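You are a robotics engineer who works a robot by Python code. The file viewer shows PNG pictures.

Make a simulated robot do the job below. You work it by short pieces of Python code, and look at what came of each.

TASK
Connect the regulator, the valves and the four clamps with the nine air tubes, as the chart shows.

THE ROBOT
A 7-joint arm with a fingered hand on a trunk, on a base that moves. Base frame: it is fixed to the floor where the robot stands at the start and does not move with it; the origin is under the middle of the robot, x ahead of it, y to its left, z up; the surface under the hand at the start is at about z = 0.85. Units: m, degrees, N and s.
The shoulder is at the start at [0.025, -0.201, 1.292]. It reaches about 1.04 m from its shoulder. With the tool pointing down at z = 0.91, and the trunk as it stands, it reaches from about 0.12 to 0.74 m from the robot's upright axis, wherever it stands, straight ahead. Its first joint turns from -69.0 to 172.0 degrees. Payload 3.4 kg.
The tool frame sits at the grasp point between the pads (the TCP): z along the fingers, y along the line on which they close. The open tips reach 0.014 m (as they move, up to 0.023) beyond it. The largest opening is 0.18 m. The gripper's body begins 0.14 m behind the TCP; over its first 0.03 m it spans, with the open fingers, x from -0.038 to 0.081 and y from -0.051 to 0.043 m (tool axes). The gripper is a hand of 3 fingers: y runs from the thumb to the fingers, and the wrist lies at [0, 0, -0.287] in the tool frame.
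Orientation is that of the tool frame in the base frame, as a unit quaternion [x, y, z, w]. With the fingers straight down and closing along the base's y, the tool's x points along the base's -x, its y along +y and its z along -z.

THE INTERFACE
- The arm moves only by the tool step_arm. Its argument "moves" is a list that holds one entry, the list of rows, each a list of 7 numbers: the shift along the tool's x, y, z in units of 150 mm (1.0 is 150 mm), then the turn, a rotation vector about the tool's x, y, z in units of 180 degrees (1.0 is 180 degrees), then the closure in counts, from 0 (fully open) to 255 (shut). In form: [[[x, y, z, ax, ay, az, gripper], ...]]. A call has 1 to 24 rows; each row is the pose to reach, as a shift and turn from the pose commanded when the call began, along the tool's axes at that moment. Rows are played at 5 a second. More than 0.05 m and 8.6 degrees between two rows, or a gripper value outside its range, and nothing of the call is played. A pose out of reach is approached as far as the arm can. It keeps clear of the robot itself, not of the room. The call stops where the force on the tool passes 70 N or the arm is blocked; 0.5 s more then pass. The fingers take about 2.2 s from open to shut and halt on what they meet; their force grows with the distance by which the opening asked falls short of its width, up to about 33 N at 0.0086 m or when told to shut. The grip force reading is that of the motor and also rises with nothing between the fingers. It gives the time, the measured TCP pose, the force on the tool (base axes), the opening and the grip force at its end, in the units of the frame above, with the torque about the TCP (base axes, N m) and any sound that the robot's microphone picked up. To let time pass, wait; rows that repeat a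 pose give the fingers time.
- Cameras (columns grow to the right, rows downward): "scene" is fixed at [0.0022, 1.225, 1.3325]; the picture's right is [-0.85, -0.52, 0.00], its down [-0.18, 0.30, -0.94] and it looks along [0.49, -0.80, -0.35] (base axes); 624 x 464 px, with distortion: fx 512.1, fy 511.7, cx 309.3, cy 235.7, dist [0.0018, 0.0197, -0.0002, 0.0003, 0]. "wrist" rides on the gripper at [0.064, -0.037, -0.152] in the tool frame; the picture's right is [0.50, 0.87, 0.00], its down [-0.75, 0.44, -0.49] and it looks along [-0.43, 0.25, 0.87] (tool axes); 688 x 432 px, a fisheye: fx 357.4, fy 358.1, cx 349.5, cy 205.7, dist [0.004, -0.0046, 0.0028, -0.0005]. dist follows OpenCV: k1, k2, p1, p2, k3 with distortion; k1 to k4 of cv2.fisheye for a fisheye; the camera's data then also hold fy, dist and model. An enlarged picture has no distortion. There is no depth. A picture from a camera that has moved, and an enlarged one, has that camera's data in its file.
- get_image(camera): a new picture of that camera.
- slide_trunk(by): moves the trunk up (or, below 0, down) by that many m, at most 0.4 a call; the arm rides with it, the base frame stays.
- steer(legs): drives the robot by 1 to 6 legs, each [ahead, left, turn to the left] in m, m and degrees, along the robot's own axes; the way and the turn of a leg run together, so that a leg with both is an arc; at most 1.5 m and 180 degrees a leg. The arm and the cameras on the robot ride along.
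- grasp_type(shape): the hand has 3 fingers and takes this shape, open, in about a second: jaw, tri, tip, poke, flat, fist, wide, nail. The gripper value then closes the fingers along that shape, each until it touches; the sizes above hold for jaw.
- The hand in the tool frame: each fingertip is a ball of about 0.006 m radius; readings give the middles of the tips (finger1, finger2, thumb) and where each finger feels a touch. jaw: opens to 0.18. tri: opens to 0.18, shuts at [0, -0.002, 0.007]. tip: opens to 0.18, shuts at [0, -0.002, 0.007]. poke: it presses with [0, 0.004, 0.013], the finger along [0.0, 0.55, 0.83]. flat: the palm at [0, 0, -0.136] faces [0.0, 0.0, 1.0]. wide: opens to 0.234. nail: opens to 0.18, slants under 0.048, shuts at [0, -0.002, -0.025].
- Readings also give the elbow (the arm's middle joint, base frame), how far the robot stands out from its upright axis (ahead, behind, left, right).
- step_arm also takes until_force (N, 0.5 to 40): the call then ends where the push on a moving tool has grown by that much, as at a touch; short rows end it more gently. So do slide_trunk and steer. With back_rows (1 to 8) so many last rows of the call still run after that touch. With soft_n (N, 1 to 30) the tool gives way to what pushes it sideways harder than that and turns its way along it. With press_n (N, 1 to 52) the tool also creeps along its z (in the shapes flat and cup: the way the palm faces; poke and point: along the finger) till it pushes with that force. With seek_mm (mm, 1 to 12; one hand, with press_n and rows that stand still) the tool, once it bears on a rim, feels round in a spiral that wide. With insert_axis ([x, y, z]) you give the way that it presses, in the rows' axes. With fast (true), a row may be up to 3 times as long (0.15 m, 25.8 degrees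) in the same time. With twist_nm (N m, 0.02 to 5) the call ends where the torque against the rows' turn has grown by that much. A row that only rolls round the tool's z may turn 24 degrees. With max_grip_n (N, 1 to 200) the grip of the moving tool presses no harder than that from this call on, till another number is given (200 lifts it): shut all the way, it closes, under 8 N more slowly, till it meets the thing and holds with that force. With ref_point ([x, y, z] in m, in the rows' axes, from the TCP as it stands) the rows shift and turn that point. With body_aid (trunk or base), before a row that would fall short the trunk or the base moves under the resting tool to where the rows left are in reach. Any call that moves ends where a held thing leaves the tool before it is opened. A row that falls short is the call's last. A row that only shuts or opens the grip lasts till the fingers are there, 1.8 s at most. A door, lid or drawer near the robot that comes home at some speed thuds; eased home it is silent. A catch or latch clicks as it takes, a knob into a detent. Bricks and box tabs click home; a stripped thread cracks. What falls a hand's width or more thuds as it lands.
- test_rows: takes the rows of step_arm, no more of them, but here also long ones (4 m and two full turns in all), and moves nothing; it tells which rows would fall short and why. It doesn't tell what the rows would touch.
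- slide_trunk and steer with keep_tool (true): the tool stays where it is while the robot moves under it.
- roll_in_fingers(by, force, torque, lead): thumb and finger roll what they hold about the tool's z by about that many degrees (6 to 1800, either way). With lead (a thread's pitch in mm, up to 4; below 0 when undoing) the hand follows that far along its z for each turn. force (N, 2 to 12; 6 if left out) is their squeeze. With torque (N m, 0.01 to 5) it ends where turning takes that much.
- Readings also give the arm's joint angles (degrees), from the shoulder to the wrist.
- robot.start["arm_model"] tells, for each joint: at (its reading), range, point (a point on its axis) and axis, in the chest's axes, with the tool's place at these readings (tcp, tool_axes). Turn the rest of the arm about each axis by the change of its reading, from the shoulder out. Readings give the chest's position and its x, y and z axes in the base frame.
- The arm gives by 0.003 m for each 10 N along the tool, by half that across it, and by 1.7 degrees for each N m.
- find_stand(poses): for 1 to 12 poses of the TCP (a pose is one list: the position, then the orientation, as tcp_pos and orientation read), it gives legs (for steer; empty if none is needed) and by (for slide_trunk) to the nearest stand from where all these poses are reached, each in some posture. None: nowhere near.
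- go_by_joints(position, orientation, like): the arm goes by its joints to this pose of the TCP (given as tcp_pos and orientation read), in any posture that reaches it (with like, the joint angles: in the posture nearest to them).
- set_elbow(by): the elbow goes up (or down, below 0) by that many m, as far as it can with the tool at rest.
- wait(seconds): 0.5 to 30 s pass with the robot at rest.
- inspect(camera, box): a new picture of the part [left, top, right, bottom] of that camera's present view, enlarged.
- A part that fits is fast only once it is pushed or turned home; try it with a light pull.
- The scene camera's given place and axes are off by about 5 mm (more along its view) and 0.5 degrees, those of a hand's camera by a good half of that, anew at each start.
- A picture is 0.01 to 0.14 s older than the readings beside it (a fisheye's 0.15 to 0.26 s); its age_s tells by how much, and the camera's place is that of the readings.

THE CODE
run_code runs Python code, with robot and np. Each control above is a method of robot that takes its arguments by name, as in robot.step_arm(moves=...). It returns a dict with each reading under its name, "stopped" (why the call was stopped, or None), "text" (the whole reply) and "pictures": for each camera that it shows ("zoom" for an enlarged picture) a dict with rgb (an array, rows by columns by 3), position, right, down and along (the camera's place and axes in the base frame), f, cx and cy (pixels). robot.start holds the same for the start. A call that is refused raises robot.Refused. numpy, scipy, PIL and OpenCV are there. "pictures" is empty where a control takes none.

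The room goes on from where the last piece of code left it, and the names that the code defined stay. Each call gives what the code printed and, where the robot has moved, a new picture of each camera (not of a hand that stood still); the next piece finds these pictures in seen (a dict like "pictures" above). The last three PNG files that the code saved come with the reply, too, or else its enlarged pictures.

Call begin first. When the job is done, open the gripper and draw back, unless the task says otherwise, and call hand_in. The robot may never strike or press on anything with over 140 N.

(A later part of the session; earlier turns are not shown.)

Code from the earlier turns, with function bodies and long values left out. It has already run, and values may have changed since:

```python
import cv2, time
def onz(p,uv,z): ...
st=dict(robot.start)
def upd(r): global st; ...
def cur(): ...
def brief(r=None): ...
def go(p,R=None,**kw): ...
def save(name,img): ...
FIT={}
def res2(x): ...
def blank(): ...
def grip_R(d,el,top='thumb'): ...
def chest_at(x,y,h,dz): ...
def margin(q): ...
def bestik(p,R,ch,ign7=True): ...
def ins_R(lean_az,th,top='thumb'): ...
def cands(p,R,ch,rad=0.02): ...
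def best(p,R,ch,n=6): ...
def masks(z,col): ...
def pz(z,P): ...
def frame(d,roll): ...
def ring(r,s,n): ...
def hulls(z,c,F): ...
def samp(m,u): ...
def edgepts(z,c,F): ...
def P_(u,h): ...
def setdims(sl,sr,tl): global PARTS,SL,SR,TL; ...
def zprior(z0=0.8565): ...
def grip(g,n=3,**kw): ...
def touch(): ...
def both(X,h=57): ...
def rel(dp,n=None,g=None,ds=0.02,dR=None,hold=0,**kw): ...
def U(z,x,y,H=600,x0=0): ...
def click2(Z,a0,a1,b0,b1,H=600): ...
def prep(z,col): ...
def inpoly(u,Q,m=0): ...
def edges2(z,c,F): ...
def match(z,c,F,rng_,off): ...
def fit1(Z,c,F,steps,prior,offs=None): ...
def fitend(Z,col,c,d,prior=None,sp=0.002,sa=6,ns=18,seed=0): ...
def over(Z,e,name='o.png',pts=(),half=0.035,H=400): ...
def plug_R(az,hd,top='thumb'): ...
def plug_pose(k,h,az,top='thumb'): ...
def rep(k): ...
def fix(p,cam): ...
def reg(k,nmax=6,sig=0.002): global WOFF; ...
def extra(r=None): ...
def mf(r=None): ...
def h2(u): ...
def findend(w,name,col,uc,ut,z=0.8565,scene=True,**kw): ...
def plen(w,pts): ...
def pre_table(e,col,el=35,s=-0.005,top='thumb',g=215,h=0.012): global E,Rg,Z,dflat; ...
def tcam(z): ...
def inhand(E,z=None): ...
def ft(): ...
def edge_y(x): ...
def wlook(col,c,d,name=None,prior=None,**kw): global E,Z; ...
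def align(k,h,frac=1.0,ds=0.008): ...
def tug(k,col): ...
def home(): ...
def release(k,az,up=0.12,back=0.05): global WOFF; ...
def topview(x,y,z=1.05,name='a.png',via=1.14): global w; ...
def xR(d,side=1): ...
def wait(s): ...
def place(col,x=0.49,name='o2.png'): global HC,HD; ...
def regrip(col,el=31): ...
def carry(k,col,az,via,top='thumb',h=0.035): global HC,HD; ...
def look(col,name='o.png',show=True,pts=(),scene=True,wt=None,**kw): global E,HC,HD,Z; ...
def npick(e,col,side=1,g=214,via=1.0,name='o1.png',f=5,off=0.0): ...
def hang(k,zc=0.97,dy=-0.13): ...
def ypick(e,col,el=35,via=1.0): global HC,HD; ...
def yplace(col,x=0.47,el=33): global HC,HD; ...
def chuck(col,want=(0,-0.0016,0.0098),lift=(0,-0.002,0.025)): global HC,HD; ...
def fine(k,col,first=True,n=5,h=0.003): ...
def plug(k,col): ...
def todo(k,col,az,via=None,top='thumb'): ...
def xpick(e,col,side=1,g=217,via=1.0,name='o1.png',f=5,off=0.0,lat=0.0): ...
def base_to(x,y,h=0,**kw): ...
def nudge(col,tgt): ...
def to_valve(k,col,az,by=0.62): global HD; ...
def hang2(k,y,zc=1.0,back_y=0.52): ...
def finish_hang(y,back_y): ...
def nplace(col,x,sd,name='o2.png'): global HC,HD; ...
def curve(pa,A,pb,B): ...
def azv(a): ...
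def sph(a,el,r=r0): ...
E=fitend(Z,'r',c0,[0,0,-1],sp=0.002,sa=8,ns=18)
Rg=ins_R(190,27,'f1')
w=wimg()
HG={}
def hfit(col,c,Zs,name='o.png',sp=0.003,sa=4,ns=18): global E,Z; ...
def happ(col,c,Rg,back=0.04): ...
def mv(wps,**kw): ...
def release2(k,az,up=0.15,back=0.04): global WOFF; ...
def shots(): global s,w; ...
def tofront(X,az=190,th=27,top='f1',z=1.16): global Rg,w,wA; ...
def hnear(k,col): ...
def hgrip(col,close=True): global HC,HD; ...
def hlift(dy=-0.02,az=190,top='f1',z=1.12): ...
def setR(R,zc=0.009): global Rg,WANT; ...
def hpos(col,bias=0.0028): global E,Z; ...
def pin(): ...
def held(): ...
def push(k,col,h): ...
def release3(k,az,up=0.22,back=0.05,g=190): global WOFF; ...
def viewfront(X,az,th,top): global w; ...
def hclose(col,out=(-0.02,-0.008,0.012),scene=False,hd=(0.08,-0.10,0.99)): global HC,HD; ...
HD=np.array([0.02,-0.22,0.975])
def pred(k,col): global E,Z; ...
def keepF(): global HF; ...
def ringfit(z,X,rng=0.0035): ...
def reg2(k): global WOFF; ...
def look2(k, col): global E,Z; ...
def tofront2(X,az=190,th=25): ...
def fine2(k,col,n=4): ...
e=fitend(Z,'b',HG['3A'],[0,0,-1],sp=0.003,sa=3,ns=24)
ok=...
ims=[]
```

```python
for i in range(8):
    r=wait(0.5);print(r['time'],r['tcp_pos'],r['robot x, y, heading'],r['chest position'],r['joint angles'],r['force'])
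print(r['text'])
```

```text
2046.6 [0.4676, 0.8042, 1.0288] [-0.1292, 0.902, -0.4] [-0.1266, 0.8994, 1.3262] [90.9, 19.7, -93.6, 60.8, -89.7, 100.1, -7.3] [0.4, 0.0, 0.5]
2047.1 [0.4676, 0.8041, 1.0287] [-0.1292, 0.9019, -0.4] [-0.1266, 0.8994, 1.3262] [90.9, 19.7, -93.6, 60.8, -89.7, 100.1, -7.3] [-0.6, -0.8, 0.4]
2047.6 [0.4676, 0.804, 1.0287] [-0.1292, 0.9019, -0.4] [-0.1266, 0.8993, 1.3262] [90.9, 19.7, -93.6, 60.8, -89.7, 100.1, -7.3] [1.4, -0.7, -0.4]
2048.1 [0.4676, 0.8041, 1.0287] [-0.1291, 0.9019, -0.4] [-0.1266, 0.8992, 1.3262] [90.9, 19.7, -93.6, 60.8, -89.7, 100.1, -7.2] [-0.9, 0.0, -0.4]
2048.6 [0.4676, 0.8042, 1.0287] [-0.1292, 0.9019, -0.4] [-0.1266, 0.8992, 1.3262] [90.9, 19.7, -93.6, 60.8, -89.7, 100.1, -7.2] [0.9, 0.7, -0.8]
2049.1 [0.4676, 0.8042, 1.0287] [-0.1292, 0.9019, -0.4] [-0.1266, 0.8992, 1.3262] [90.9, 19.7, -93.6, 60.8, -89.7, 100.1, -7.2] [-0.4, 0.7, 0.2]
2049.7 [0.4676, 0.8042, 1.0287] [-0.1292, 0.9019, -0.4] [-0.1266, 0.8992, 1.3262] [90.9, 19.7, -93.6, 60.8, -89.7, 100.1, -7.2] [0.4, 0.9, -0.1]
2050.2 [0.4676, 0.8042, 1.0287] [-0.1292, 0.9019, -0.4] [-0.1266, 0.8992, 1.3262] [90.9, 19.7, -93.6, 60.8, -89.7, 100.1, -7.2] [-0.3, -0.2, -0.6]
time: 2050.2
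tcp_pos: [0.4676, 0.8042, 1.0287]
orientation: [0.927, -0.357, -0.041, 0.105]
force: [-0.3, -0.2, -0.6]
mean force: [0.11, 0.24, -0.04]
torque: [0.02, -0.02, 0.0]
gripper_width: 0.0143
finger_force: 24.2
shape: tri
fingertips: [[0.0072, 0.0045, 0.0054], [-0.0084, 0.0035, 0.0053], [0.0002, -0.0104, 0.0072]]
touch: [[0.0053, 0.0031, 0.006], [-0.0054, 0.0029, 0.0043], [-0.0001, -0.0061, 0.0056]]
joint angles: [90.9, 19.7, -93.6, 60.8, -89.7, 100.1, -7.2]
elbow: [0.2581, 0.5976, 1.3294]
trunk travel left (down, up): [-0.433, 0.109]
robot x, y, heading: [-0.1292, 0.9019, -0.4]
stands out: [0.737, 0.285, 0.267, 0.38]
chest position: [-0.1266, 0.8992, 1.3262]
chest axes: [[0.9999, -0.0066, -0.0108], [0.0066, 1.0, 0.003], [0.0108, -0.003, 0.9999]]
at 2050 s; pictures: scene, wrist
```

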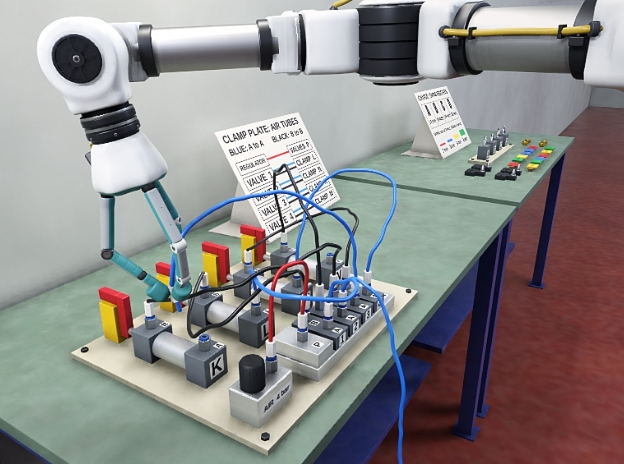

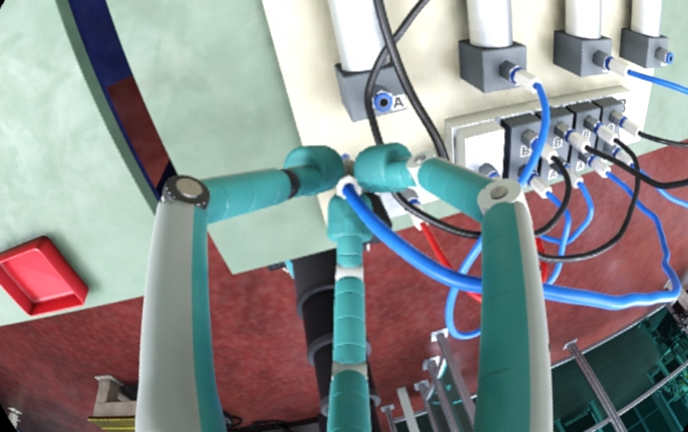

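```python
grip(255,3,max_grip_n=33);wait(2);ft();HC=np.array([0,-0.0005,0.009]);HD=np.array([0,-0.03,1.0]);reg2('KA');look('b',sa=7,ns=36);held()
```

```text
g 255 w 0.0148 ff 33.2 F [-0.05, 0.09, -0.06] tips [[7, 4, 5], [-7, 5, 6], [0, -9, 5]] ['touch: [[0.0046, 0.0026, 0.0049], [-0.0053, 0.0035, 0.005], [0.0002, -0.0076, 0.0049]]']
ring 41.9 [ 1.04 -0.75  3.6 ] WOFF [-1.   0.8  0. ]
in hand c [ 0.0003 -0.0016  0.0103] d [-0.0117 -0.0761  0.997 ] theta 4.4 n [32, 85]
pin (-0.4, 25.8) True
at 2054 s; pictures: scene, wrist, o.png
```

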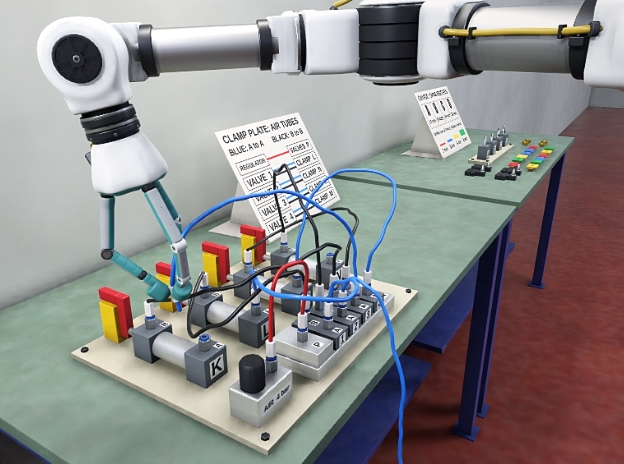

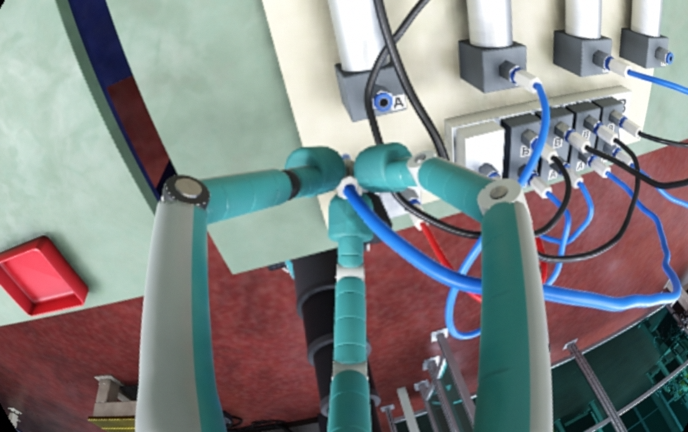

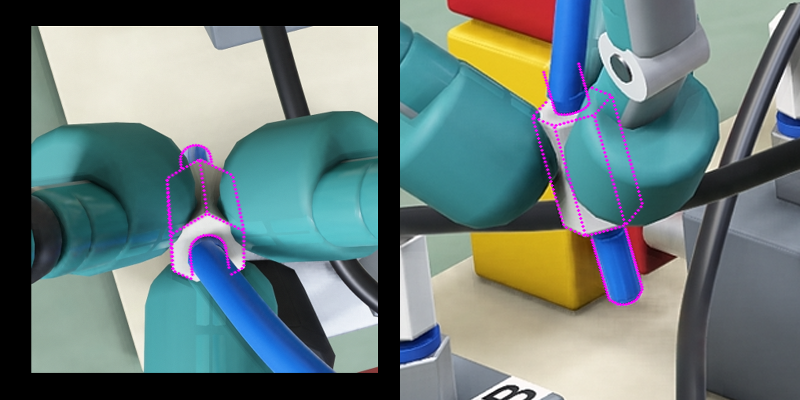

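```python
pp,RR=plug_pose('KA',0.030,48)
print(mv([(pp+[0,0.055,0.02],RR),(pp+[0,0.052,0.002],RR)],ds=0.012));wait(1)
r=go(pp,RR,ds=0.01,until_force=3);wait(1.5);brief();held();reg2('KA');look('b',sp=0.001,sa=4,ns=18);rep('KA')
```

```text
True
t 2060.3 pos [0.4647, 0.7603, 0.9977] q [0.933, -0.357, -0.007, 0.038] F [-0.5, 0.4, -0.9] T [0.02, 0.0, -0.04] w 0.0152 ff 33.1 stop None J [88.1, 32.0, -92.0, 73.8, -92.5, 90.6, -6.6]
pin (0.5, 26.5) True
ring 47.1 [0.86 1.46 3.6 ] WOFF [-1.9 -0.7  0. ]
in hand c [ 0.0006 -0.0009  0.0092] d [-0.0044 -0.0903  0.9959] theta 5.2 n [37, 72]
tip-hole mm [-1.1 -0.2 30.7] tilt [1.  0.3] offs [ 0.1  0.  -0.2  0. ]
at 2060 s; pictures: scene, wrist, o.png
```

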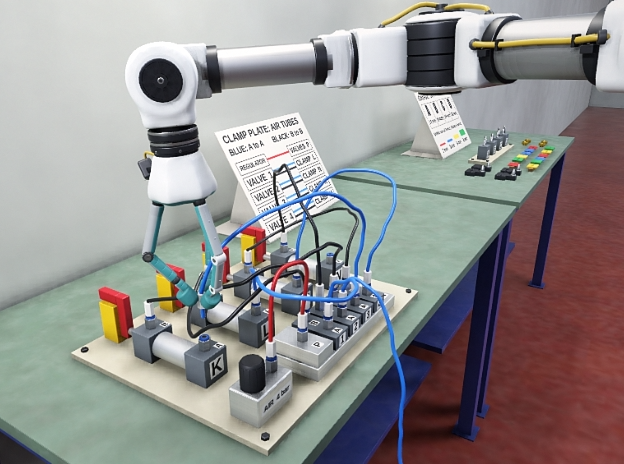

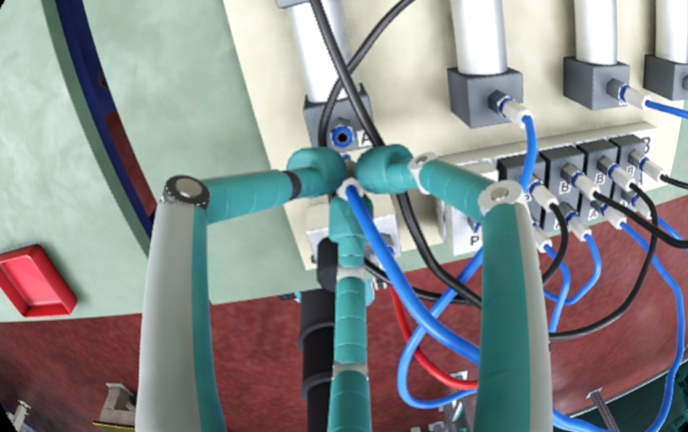

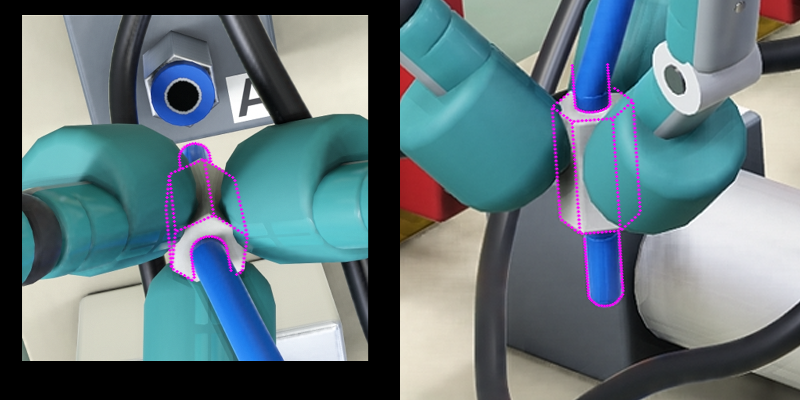

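```python
print(fine2('KA','b'));ft()
```

```text
ring 48.4 [-0.36 -1.21  3.6 ] WOFF [-1.5  0.5  0. ]
tip-hole mm [-0.2 -0.5 17.1] tilt [ 0.1 -0.1] offs [0. 0. 0. 0.]
n [41, 64] dc [ 0.4 -0.   0.7]
tip-hole mm [ 0.2 -0.5 17.8] tilt [0.2 0. ] offs [ 0.2  0.  -0.1  0. ]
ring 45.5 [0.75 1.39 3.6 ] WOFF [-2.3 -0.9  0. ]
tip-hole mm [-0.9  0.6  1.9] tilt [ 0.  -0.1] offs [0. 0. 0. 0.]
n [52, 56] dc [ 0.8 -0.   1.4]
tip-hole mm [-0.1  0.6  3.3] tilt [ 0.1 -0.1] offs [ 0.2  0.1 -0.3  0.1]
True
g 255 w 0.0153 ff 33.2 F [-0.23, 0.14, -0.03] tips [[6, 5, 5], [-8, 5, 5], [1, -7, 5]] ['touch: [[0.0047, 0.004, 0.005], [-0.0046, 0.0037, 0.005], [-0.0003, -0.0062, 0.0055]]']
at 2062 s; pictures: scene, wrist, o1.png
```

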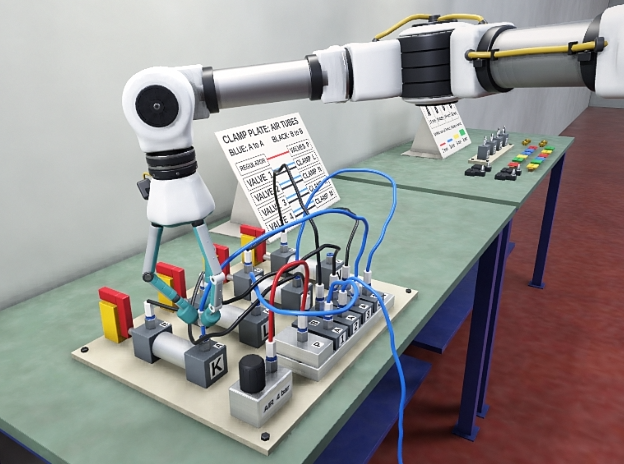

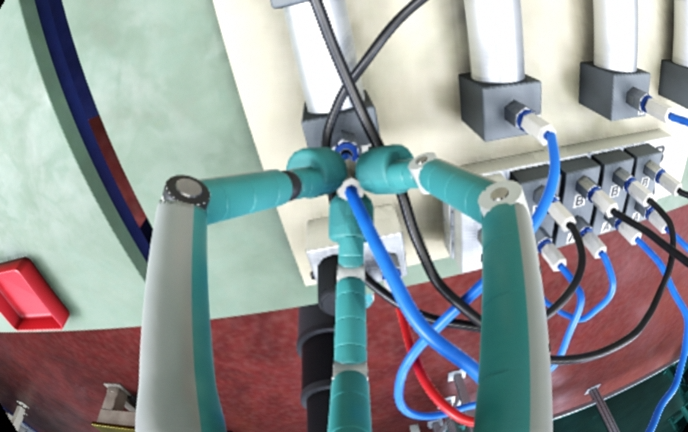

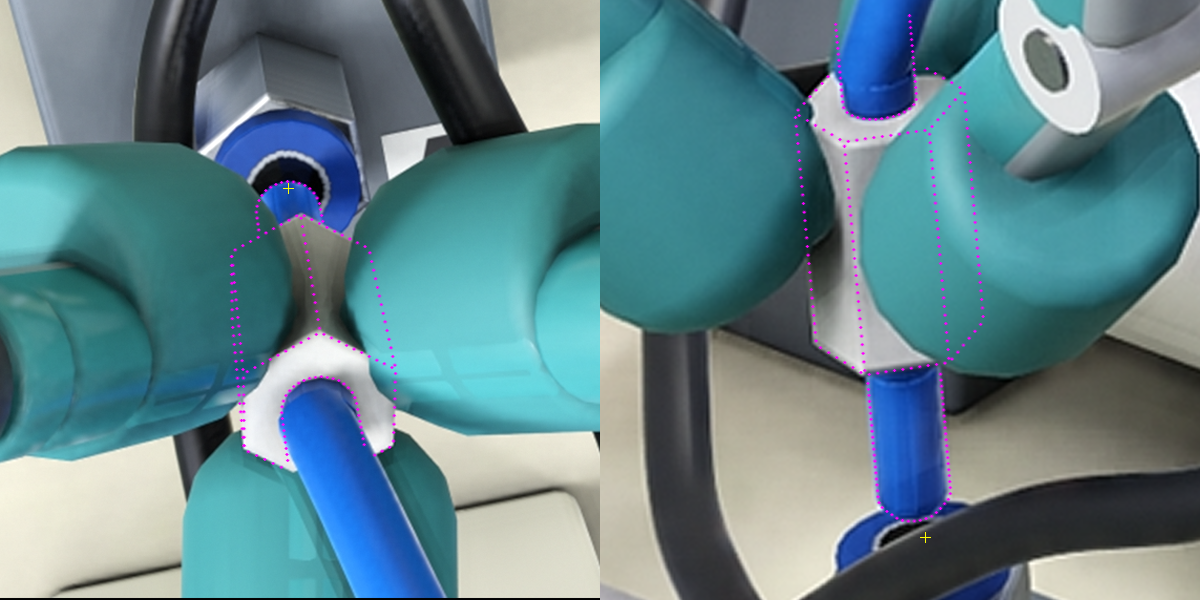

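```python
rel([0.0,-0.0004,0],n=1,hold=2);ok=push('KA','b',0.0033);print(ok)
Z=both(FIT['KA']+[0,0,0.01]);over(Z,None,'o2.png')
```

```text
mouth [-0.18, 0.54, 0.15]
5 1.59 | 7 4.16 | 9 3.06 | 11 4.95 | 13 6.89 | 15 8.57 | 17 9.6 | 19 7.52 heard: snap | home [-1.29, -0.4, 13.95]
pull [-1.63, 0.55, -5.69] [] hand rose 3.1
True
at 2077 s; pictures: scene, wrist, o2.png
```

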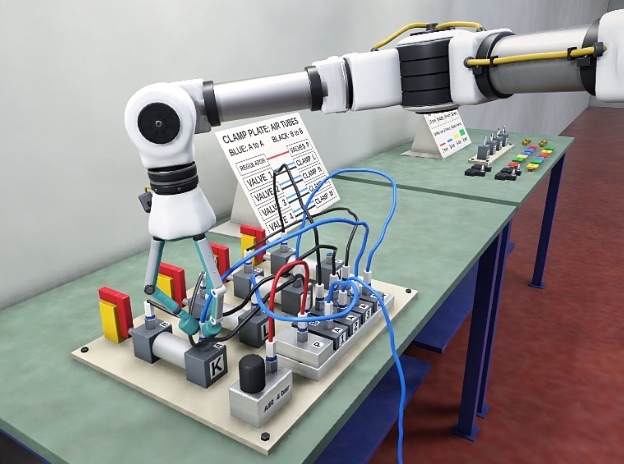

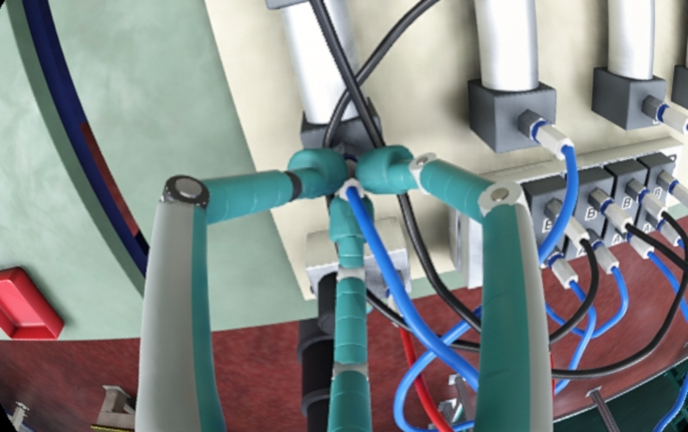

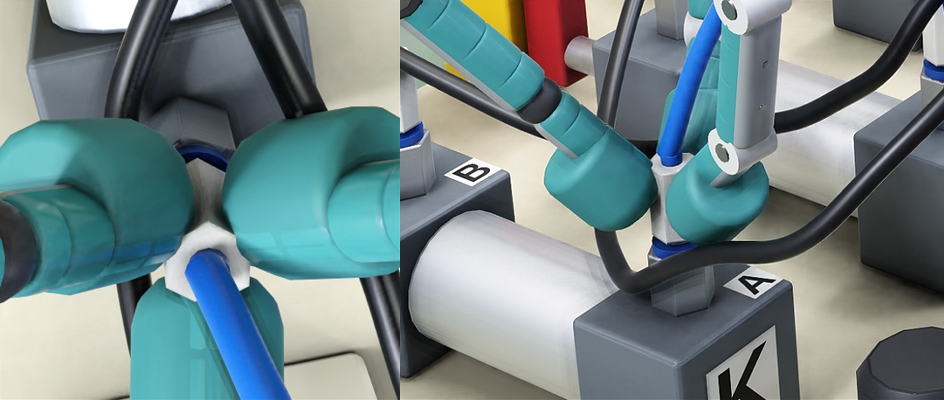

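```python
print(release3('KA',70,g=190));wait(1.5);shots()
```

```text
t 2091.3 pos [0.4857, 0.8091, 1.1707] q [0.933, -0.356, -0.014, 0.043] F [0.6, -0.3, -0.3] T [-0.04, 0.01, 0.0] w 0.0454 ff 0.1 stop None J [100.5, 21.9, -86.8, 61.2, -86.4, 105.6, -8.8]
True
at 2093 s; pictures: scene, wrist, a.png, b.png
```

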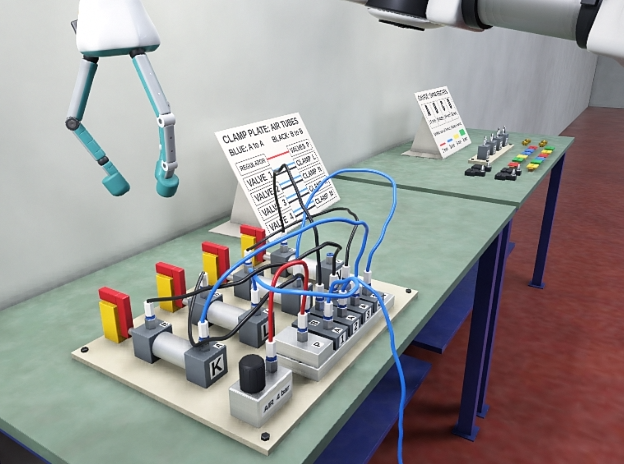

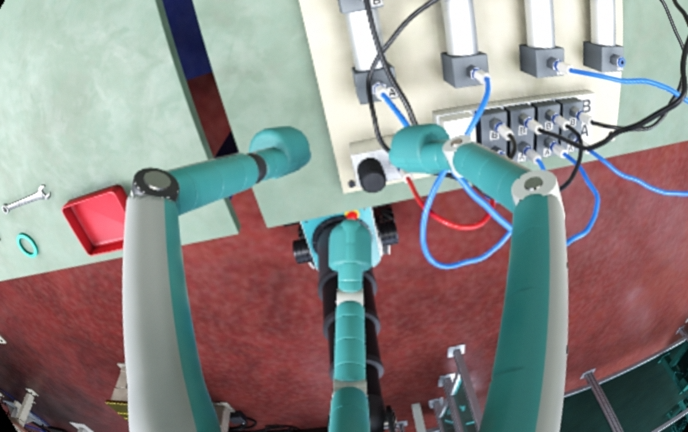

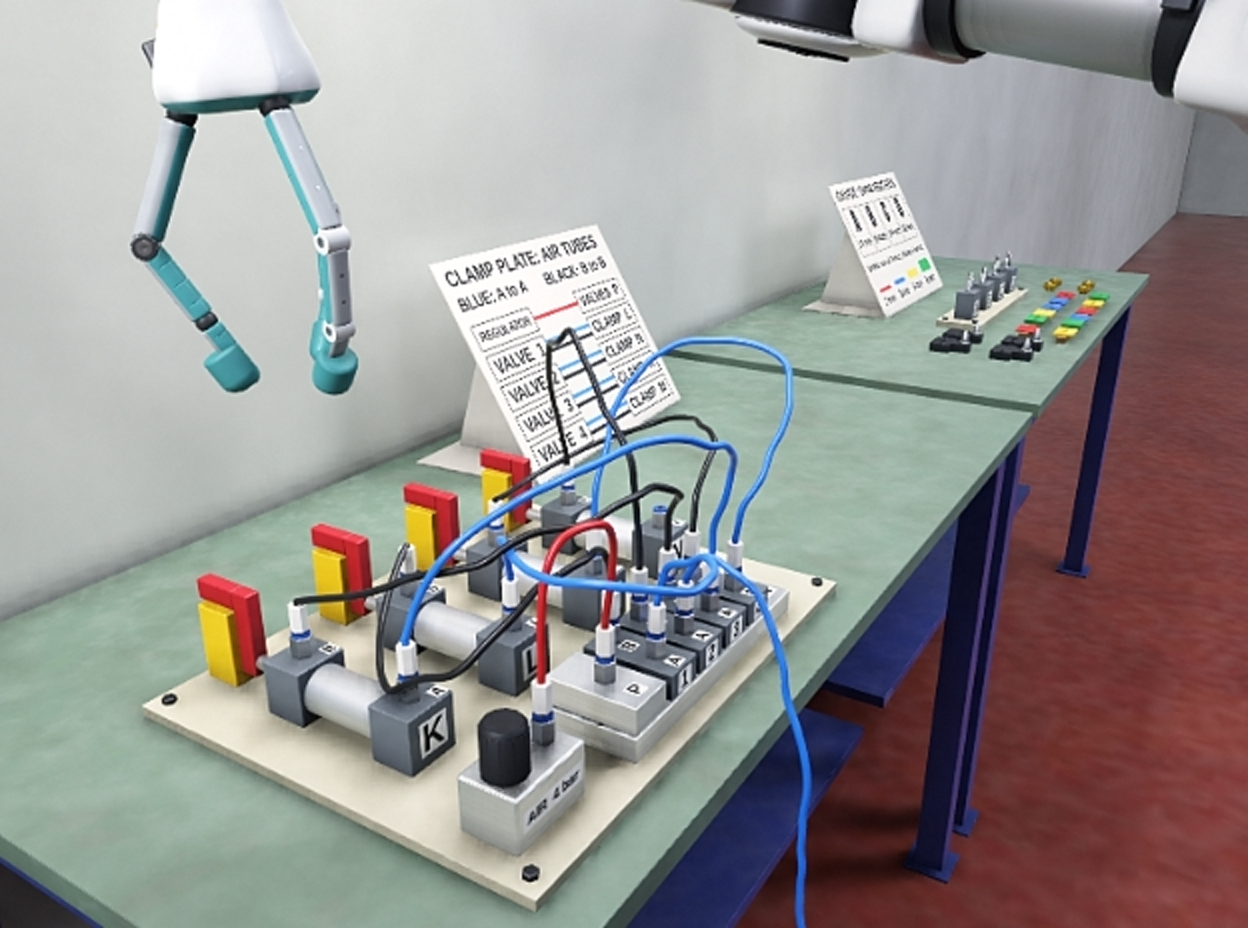

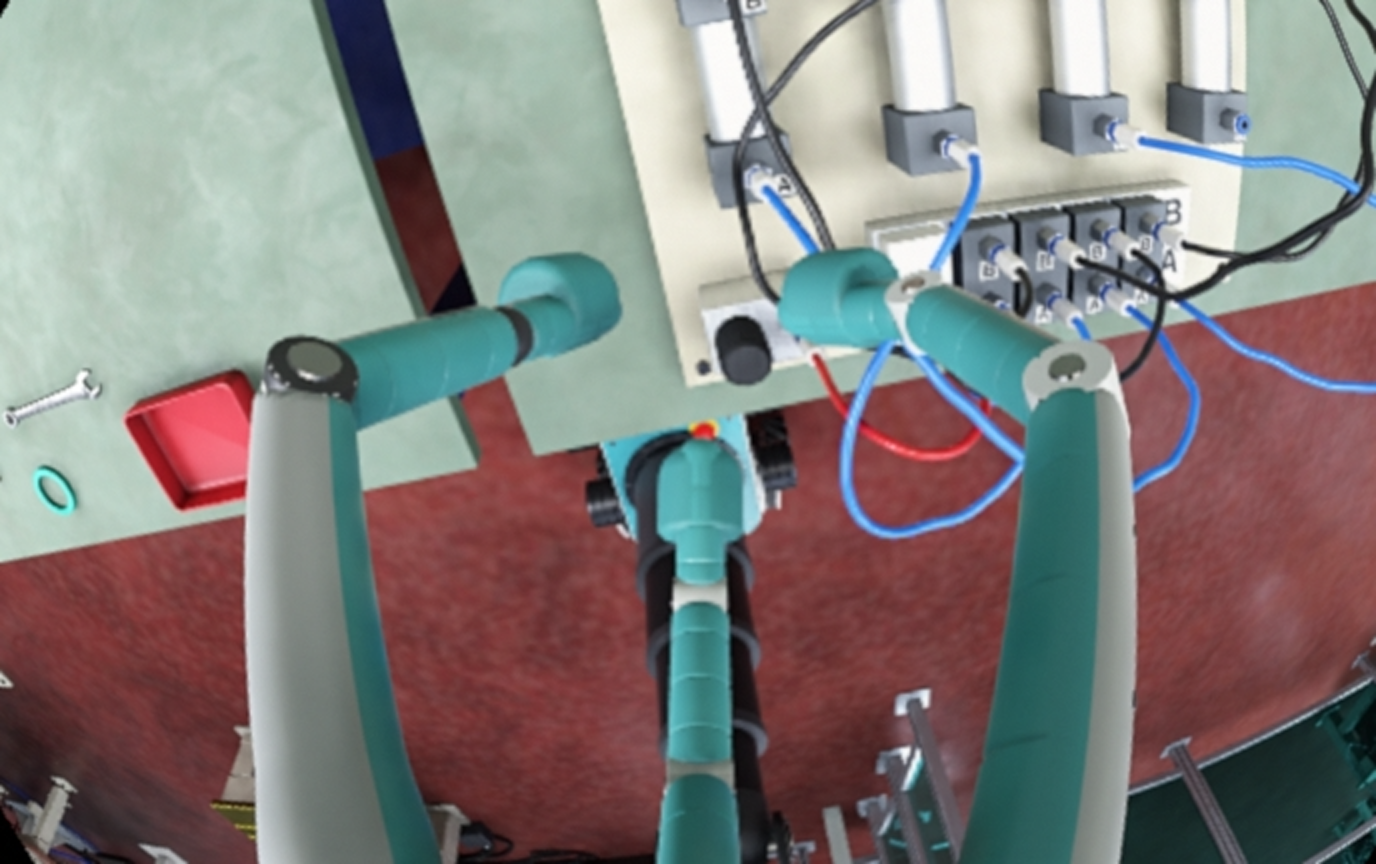

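```python
HG['2A']=np.array([0.208,0.60,0.582]);print(tofront(HG['2A'],az=190,th=25,z=1.2));setR(Rg,0.0095)
```

```text
base [-0.2629, 0.8798, 0.3] None
t 2105.7 pos [0.1262, 0.5957, 0.672] q [-0.333, 0.917, -0.036, 0.216] F [0.4, 0.8, -1.0] T [0.0, 0.0, 0.01] w 0.035 ff 0.1 stop None J [35.7, 81.6, -65.5, 131.4, -142.2, 53.0, 114.2]
True
at 2106 s; pictures: scene, wrist, b.png
```

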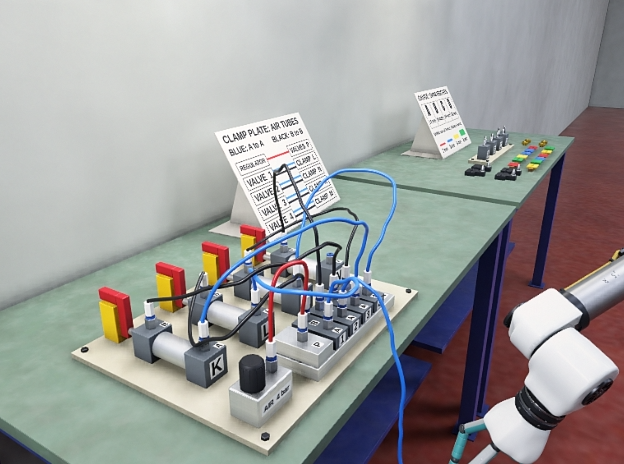

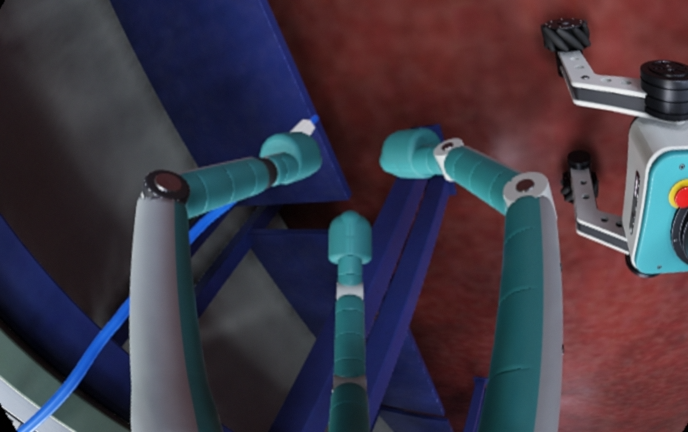

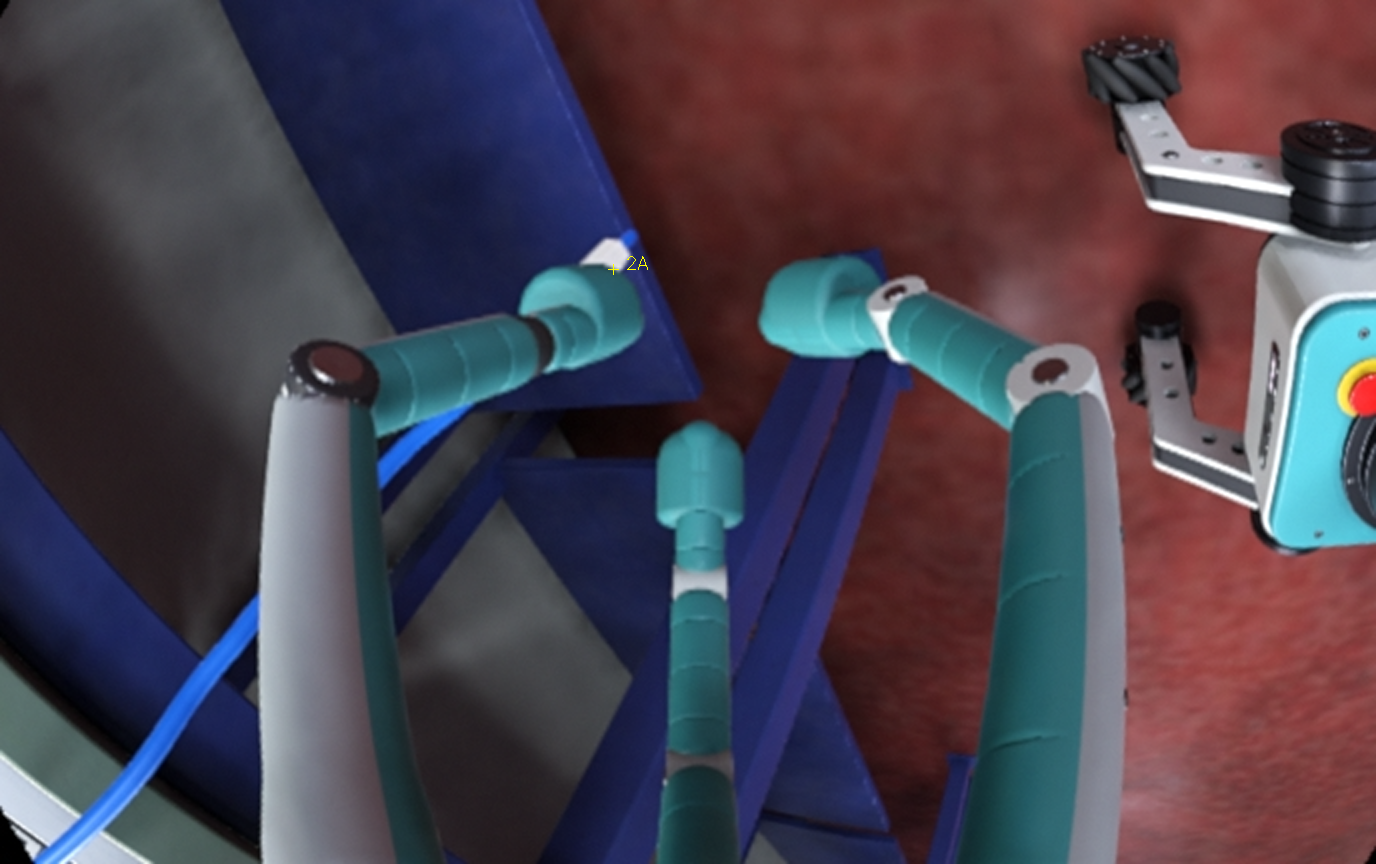

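```python
HG['2A']=onz(w,h2((605,260)),0.583);print(HG['2A']);wait(2)
hnear('2A','b');ok=hpos('b',0.0022);print(ok)
if ok: print(hclose('b',(-0.012,0.0,0.012)))
```

```text
[0.2092 0.5947 0.583 ]
in hand c [-0.0054 -0.0051  0.0775] d [0.3265 0.2083 0.922 ] theta 22.8 n [119]
[0.2084 0.5954 0.5893] [ 0.03    0.0227 -0.9993] [-0.  0.]
in hand c [0.0023 0.0019 0.0469] d [0.3315 0.2169 0.9182] theta 23.3 n [123, 119]
[0.2098 0.5964 0.5874] [ 0.0247  0.0216 -0.9995] [-0.1  0.2  0.1 -0.2]
t 2111.3 pos [0.1919, 0.593, 0.6292] q [-0.335, 0.917, -0.04, 0.211] F [0.5, 0.0, -0.4] T [-0.01, 0.01, -0.01] w 0.035 ff 0.1 stop None J [37.2, 72.5, -64.5, 117.5, -138.5, 51.9, 105.6]
near [0.0017 0.0002 0.01  ] [123] shift [-1.5 -0.7 -1.5]
True
g 250 w 0.0113 ff 15.6 F [0.06, 0.27, -0.05] tips [[8, 5, 6], [-8, 6, 7], [0, -9, 6]] ['touch: [[0.0066, 0.0022, 0.0069], [-0.0055, 0.0045, 0.0059], [-0.0005, -0.0049, 0.0071]]']
g 255 w 0.0113 ff 23.5 F [-0.16, 0.2, -0.24] tips [[8, 6, 5], [-8, 6, 6], [-1, -8, 5]] ['touch: [[0.0054, 0.0031, 0.007], [-0.0053, 0.0038, 0.0056], [0.0001, -0.0048, 0.0051]]']
pin (-0.5, 27.5)
in hand c [0.0009 0.0013 0.0117] d [0.1776 0.0407 0.9833] theta 10.5 n [59]
True
at 2119 s; pictures: scene, wrist, o1.png, o.png
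```

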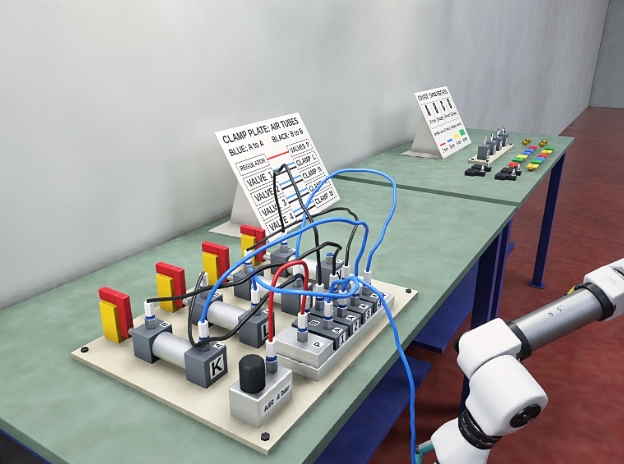

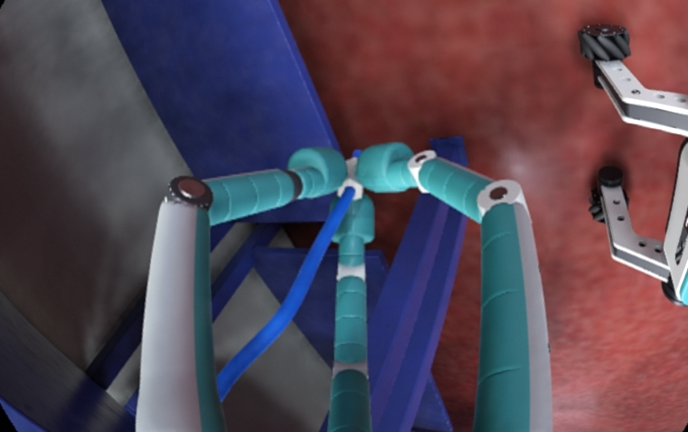

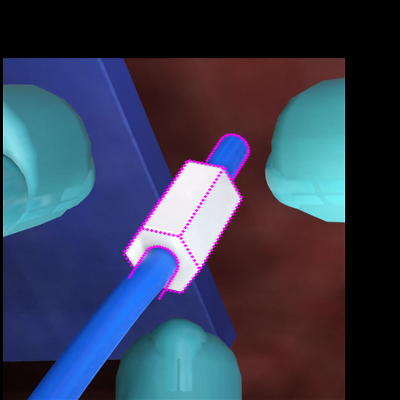

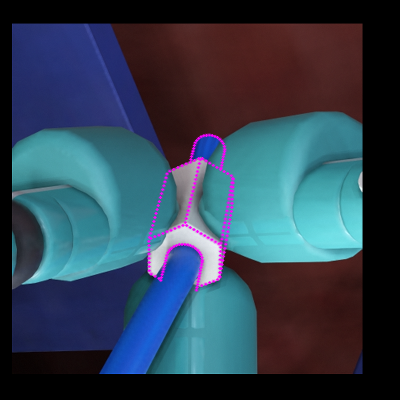

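```python
print(mv([([0.16,0.57,0.74],ins_R(215,15,'f1'))]));wait(2);held();look('b',sa=5,ns=24);print(E['offs']*1000)
```

```text
True
pin (0.9, 27.3) True
in hand c [-0.0002  0.0009  0.0088] d [-0.0422  0.0801  0.9959] theta 5.2 n [45, 28]
[[-0.566  -0.0135]
 [ 0.5398  0.2278]]
at 2123 s; pictures: scene, wrist, o.png
```

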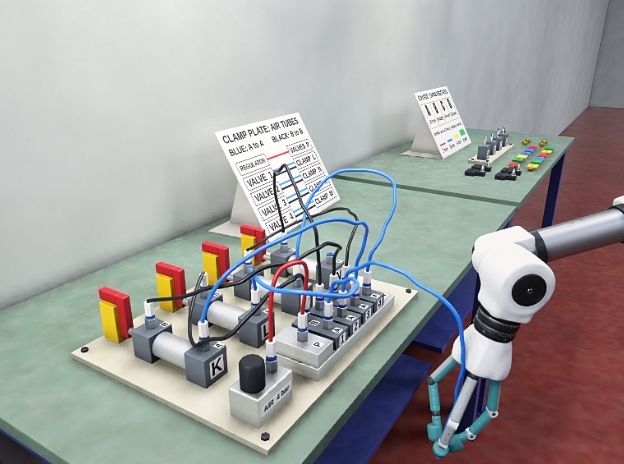

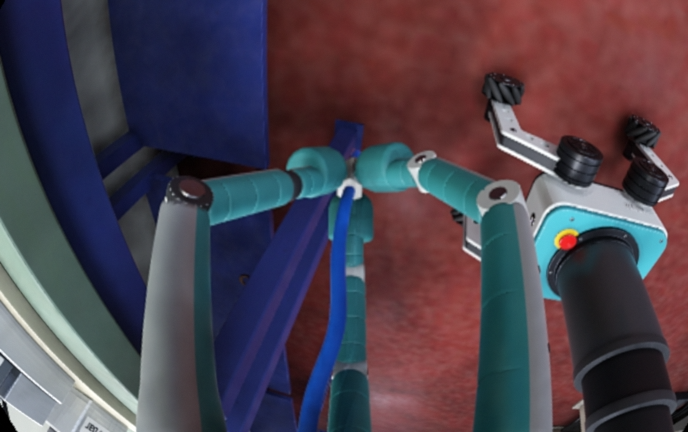

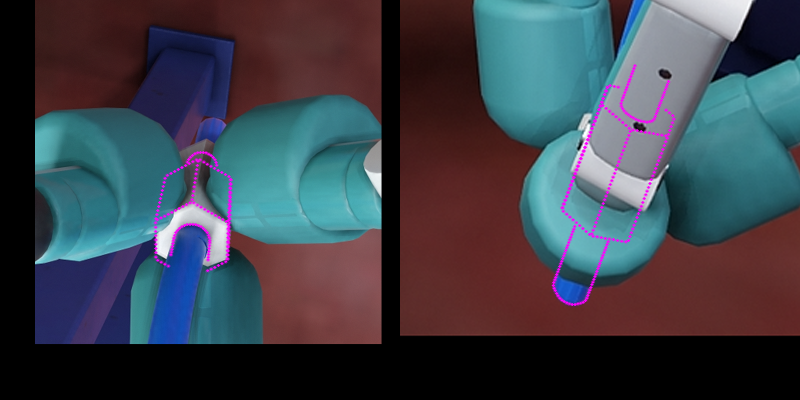

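```python
HG.pop('2A');HC=np.array([0.0005,0.0005,0.0098]);HD=np.array([0.15,0.0,0.989])
ok=mv([([0.15,0.54,0.80],ins_R(205,10,'f1'))]) and held()
upd(robot.slide_trunk(by=1.315-st['chest position'][2]));ok=ok and held()
ok=ok and mv([([0.14,0.50,1.04],ins_R(205,0,'f1'))]) and held()
if ok:
    base_to(-0.22,0.76);wait(1);print(cur()[0]);ok=held() and mv([([0.19,0.37,1.13],ins_R(235,0,'f1'))]) and held()
if ok:
    base_to(-0.10,0.72);wait(2);print(cur()[0],mf());ok=held() and mv([([0.33,0.33,1.16],ins_R(275,0,'f1')),([0.43,0.34,1.16],ins_R(305,0,'f1'))],until_force=3) and held()
wait(1.5);brief();shots()
```

```text
pin (0.9, 27.3) True
pin (-0.8, 27.9) True
pin (-0.8, 27.9) True
base [-0.2172, 0.7683, -0.3] None
[0.1796 0.3996 1.0469]
pin (-0.8, 27.9) True
pin (-0.8, 27.9) True
base [-0.0977, 0.7268, -0.3] None
[0.314  0.3198 1.126 ] [0.13, -0.13, -0.2]
pin (-0.8, 26.8) True
pin (-0.8, 26.8) True
t 2146.0 pos [0.431, 0.3413, 1.1615] q [0.977, -0.215, -0.001, 0.0] F [-0.4, -0.1, 1.2] T [0.02, -0.04, 0.0] w 0.0119 ff 24.0 stop None J [87.2, 62.2, -66.1, 84.4, -94.2, 110.8, -44.4]
at 2146 s; pictures: scene, wrist, a.png, b.png
```

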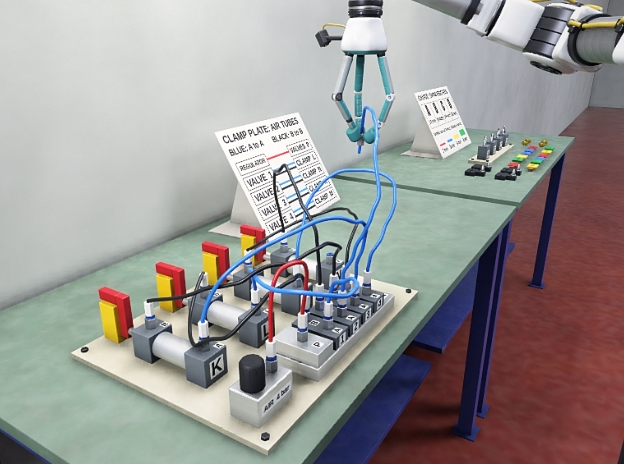

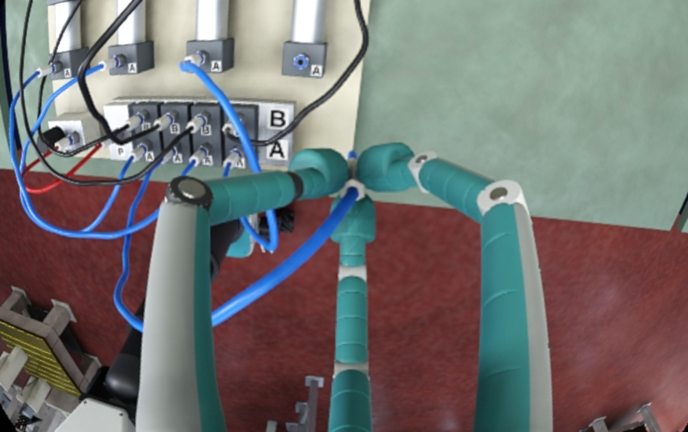

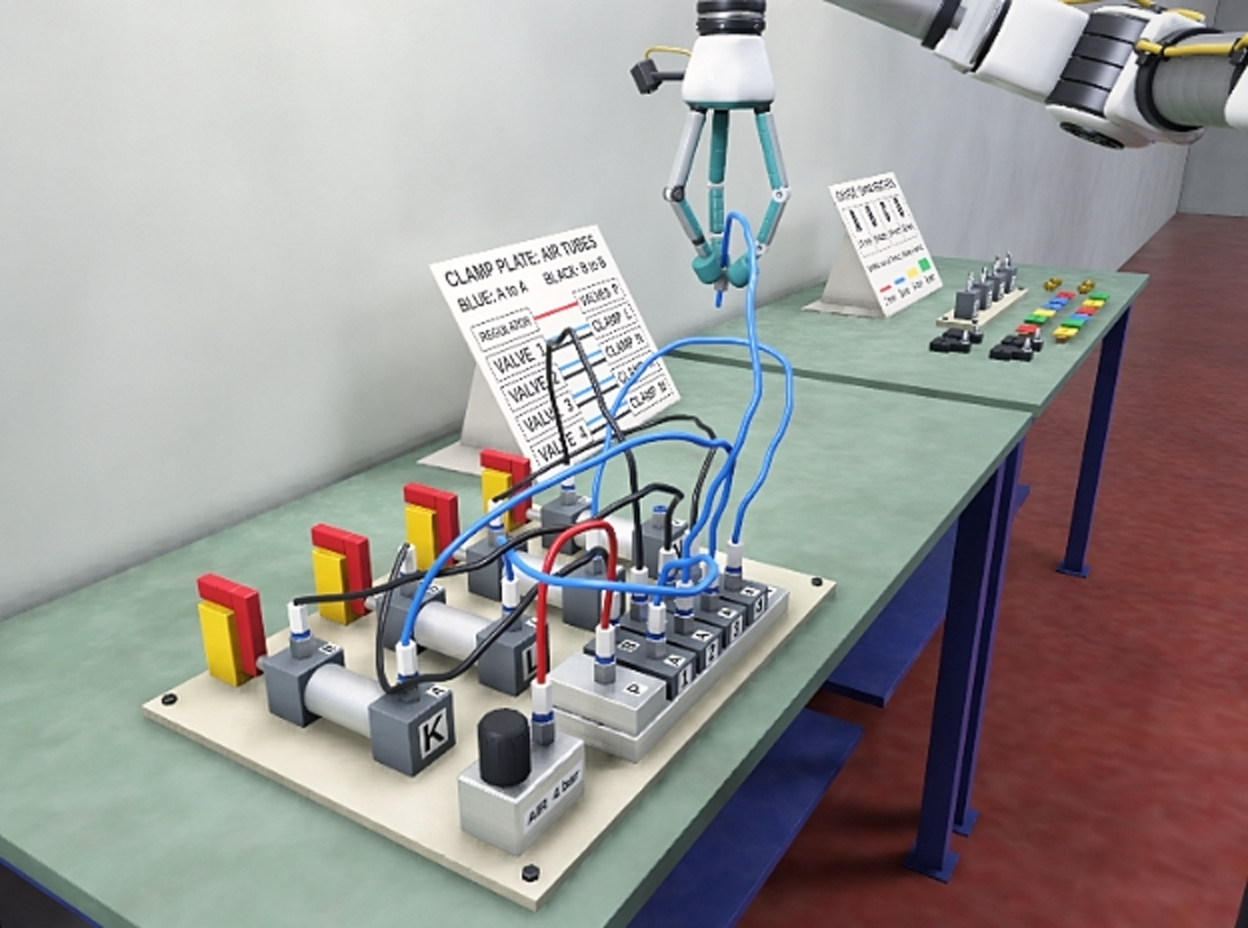

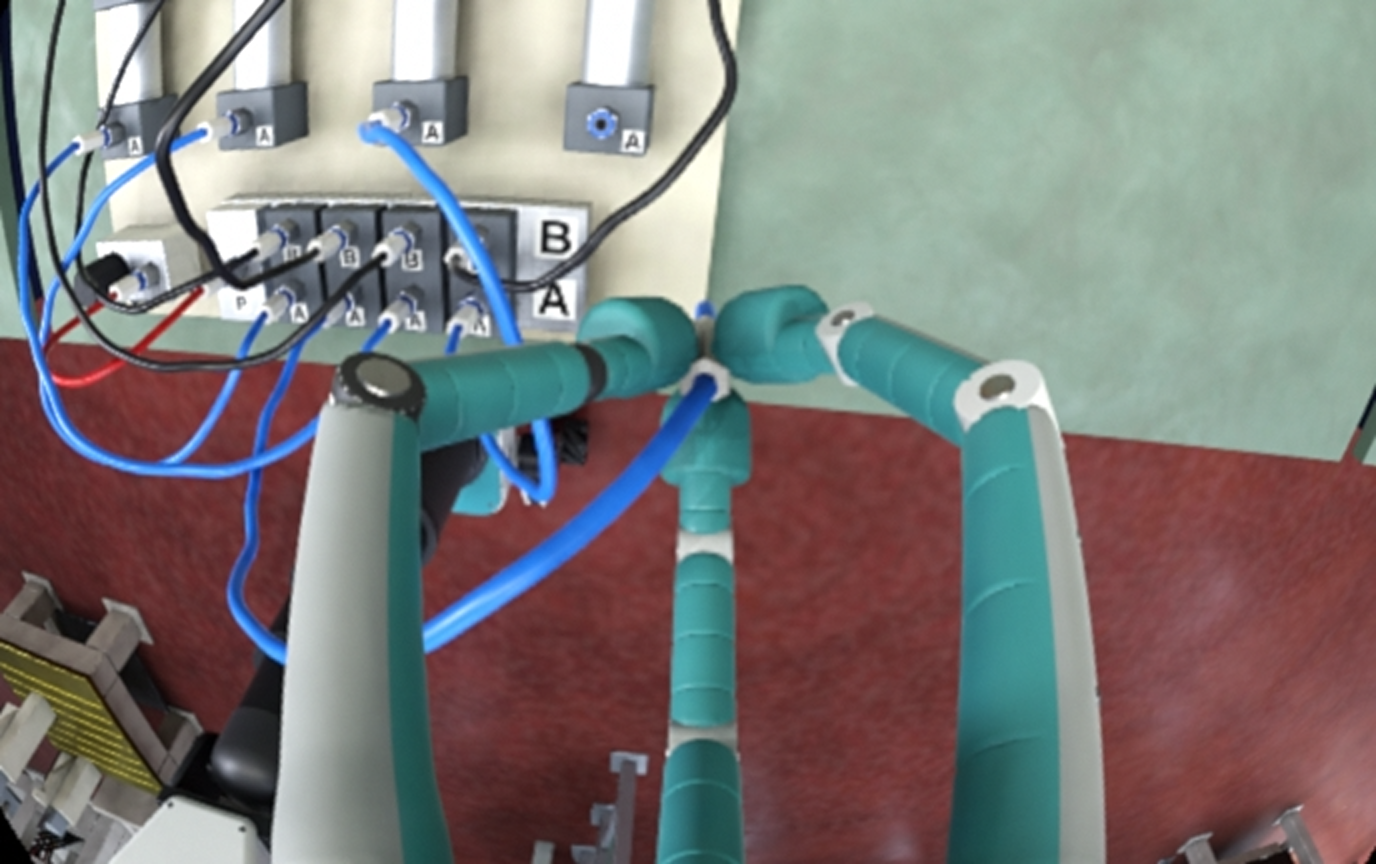

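```python
HD=np.array([0.12,-0.08,0.99]);grip(255,3,max_grip_n=30);wait(1.5);held();look('b',sa=6,ns=30,name='o2.png')
pp,RR=plug_pose('NA',0.035,322,'f1')
ok=mv([([0.48,0.385,1.13],RR),([0.476,0.392,1.05],RR),(pp,RR)],ds=0.015,until_force=3);wait(2);held();brief()
reg2('NA');look('b',sp=0.001,sa=4,ns=18);rep('NA')
```

```text
pin (-0.8, 26.8) True
in hand c [0.0001 0.0017 0.0109] d [ 0.1017 -0.0537  0.9934] theta 6.6 n [44, 84]
pin (-0.8, 26.8) True
t 2159.4 pos [0.4639, 0.4012, 1.0036] q [0.996, -0.069, -0.051, 0.023] F [0.7, 0.3, 0.2] T [0.0, -0.01, 0.02] w 0.0121 ff 30.1 stop None J [80.2, 52.2, -81.3, 76.9, -96.1, 95.6, -57.9]
ring 46.9 [0.71 1.5  3.6 ] WOFF [-0.7 -1.5  0. ]
in hand c [0.0008 0.0008 0.0099] d [ 0.0964 -0.0748  0.9925] theta 7.0 n [37, 78]
tip-hole mm [ 1.7  0.8 35.1] tilt [0.1 1.3] offs [-0.1 -0.2  0.1 -0.1]
at 2159 s; pictures: scene, wrist, o2.png, o.png
```

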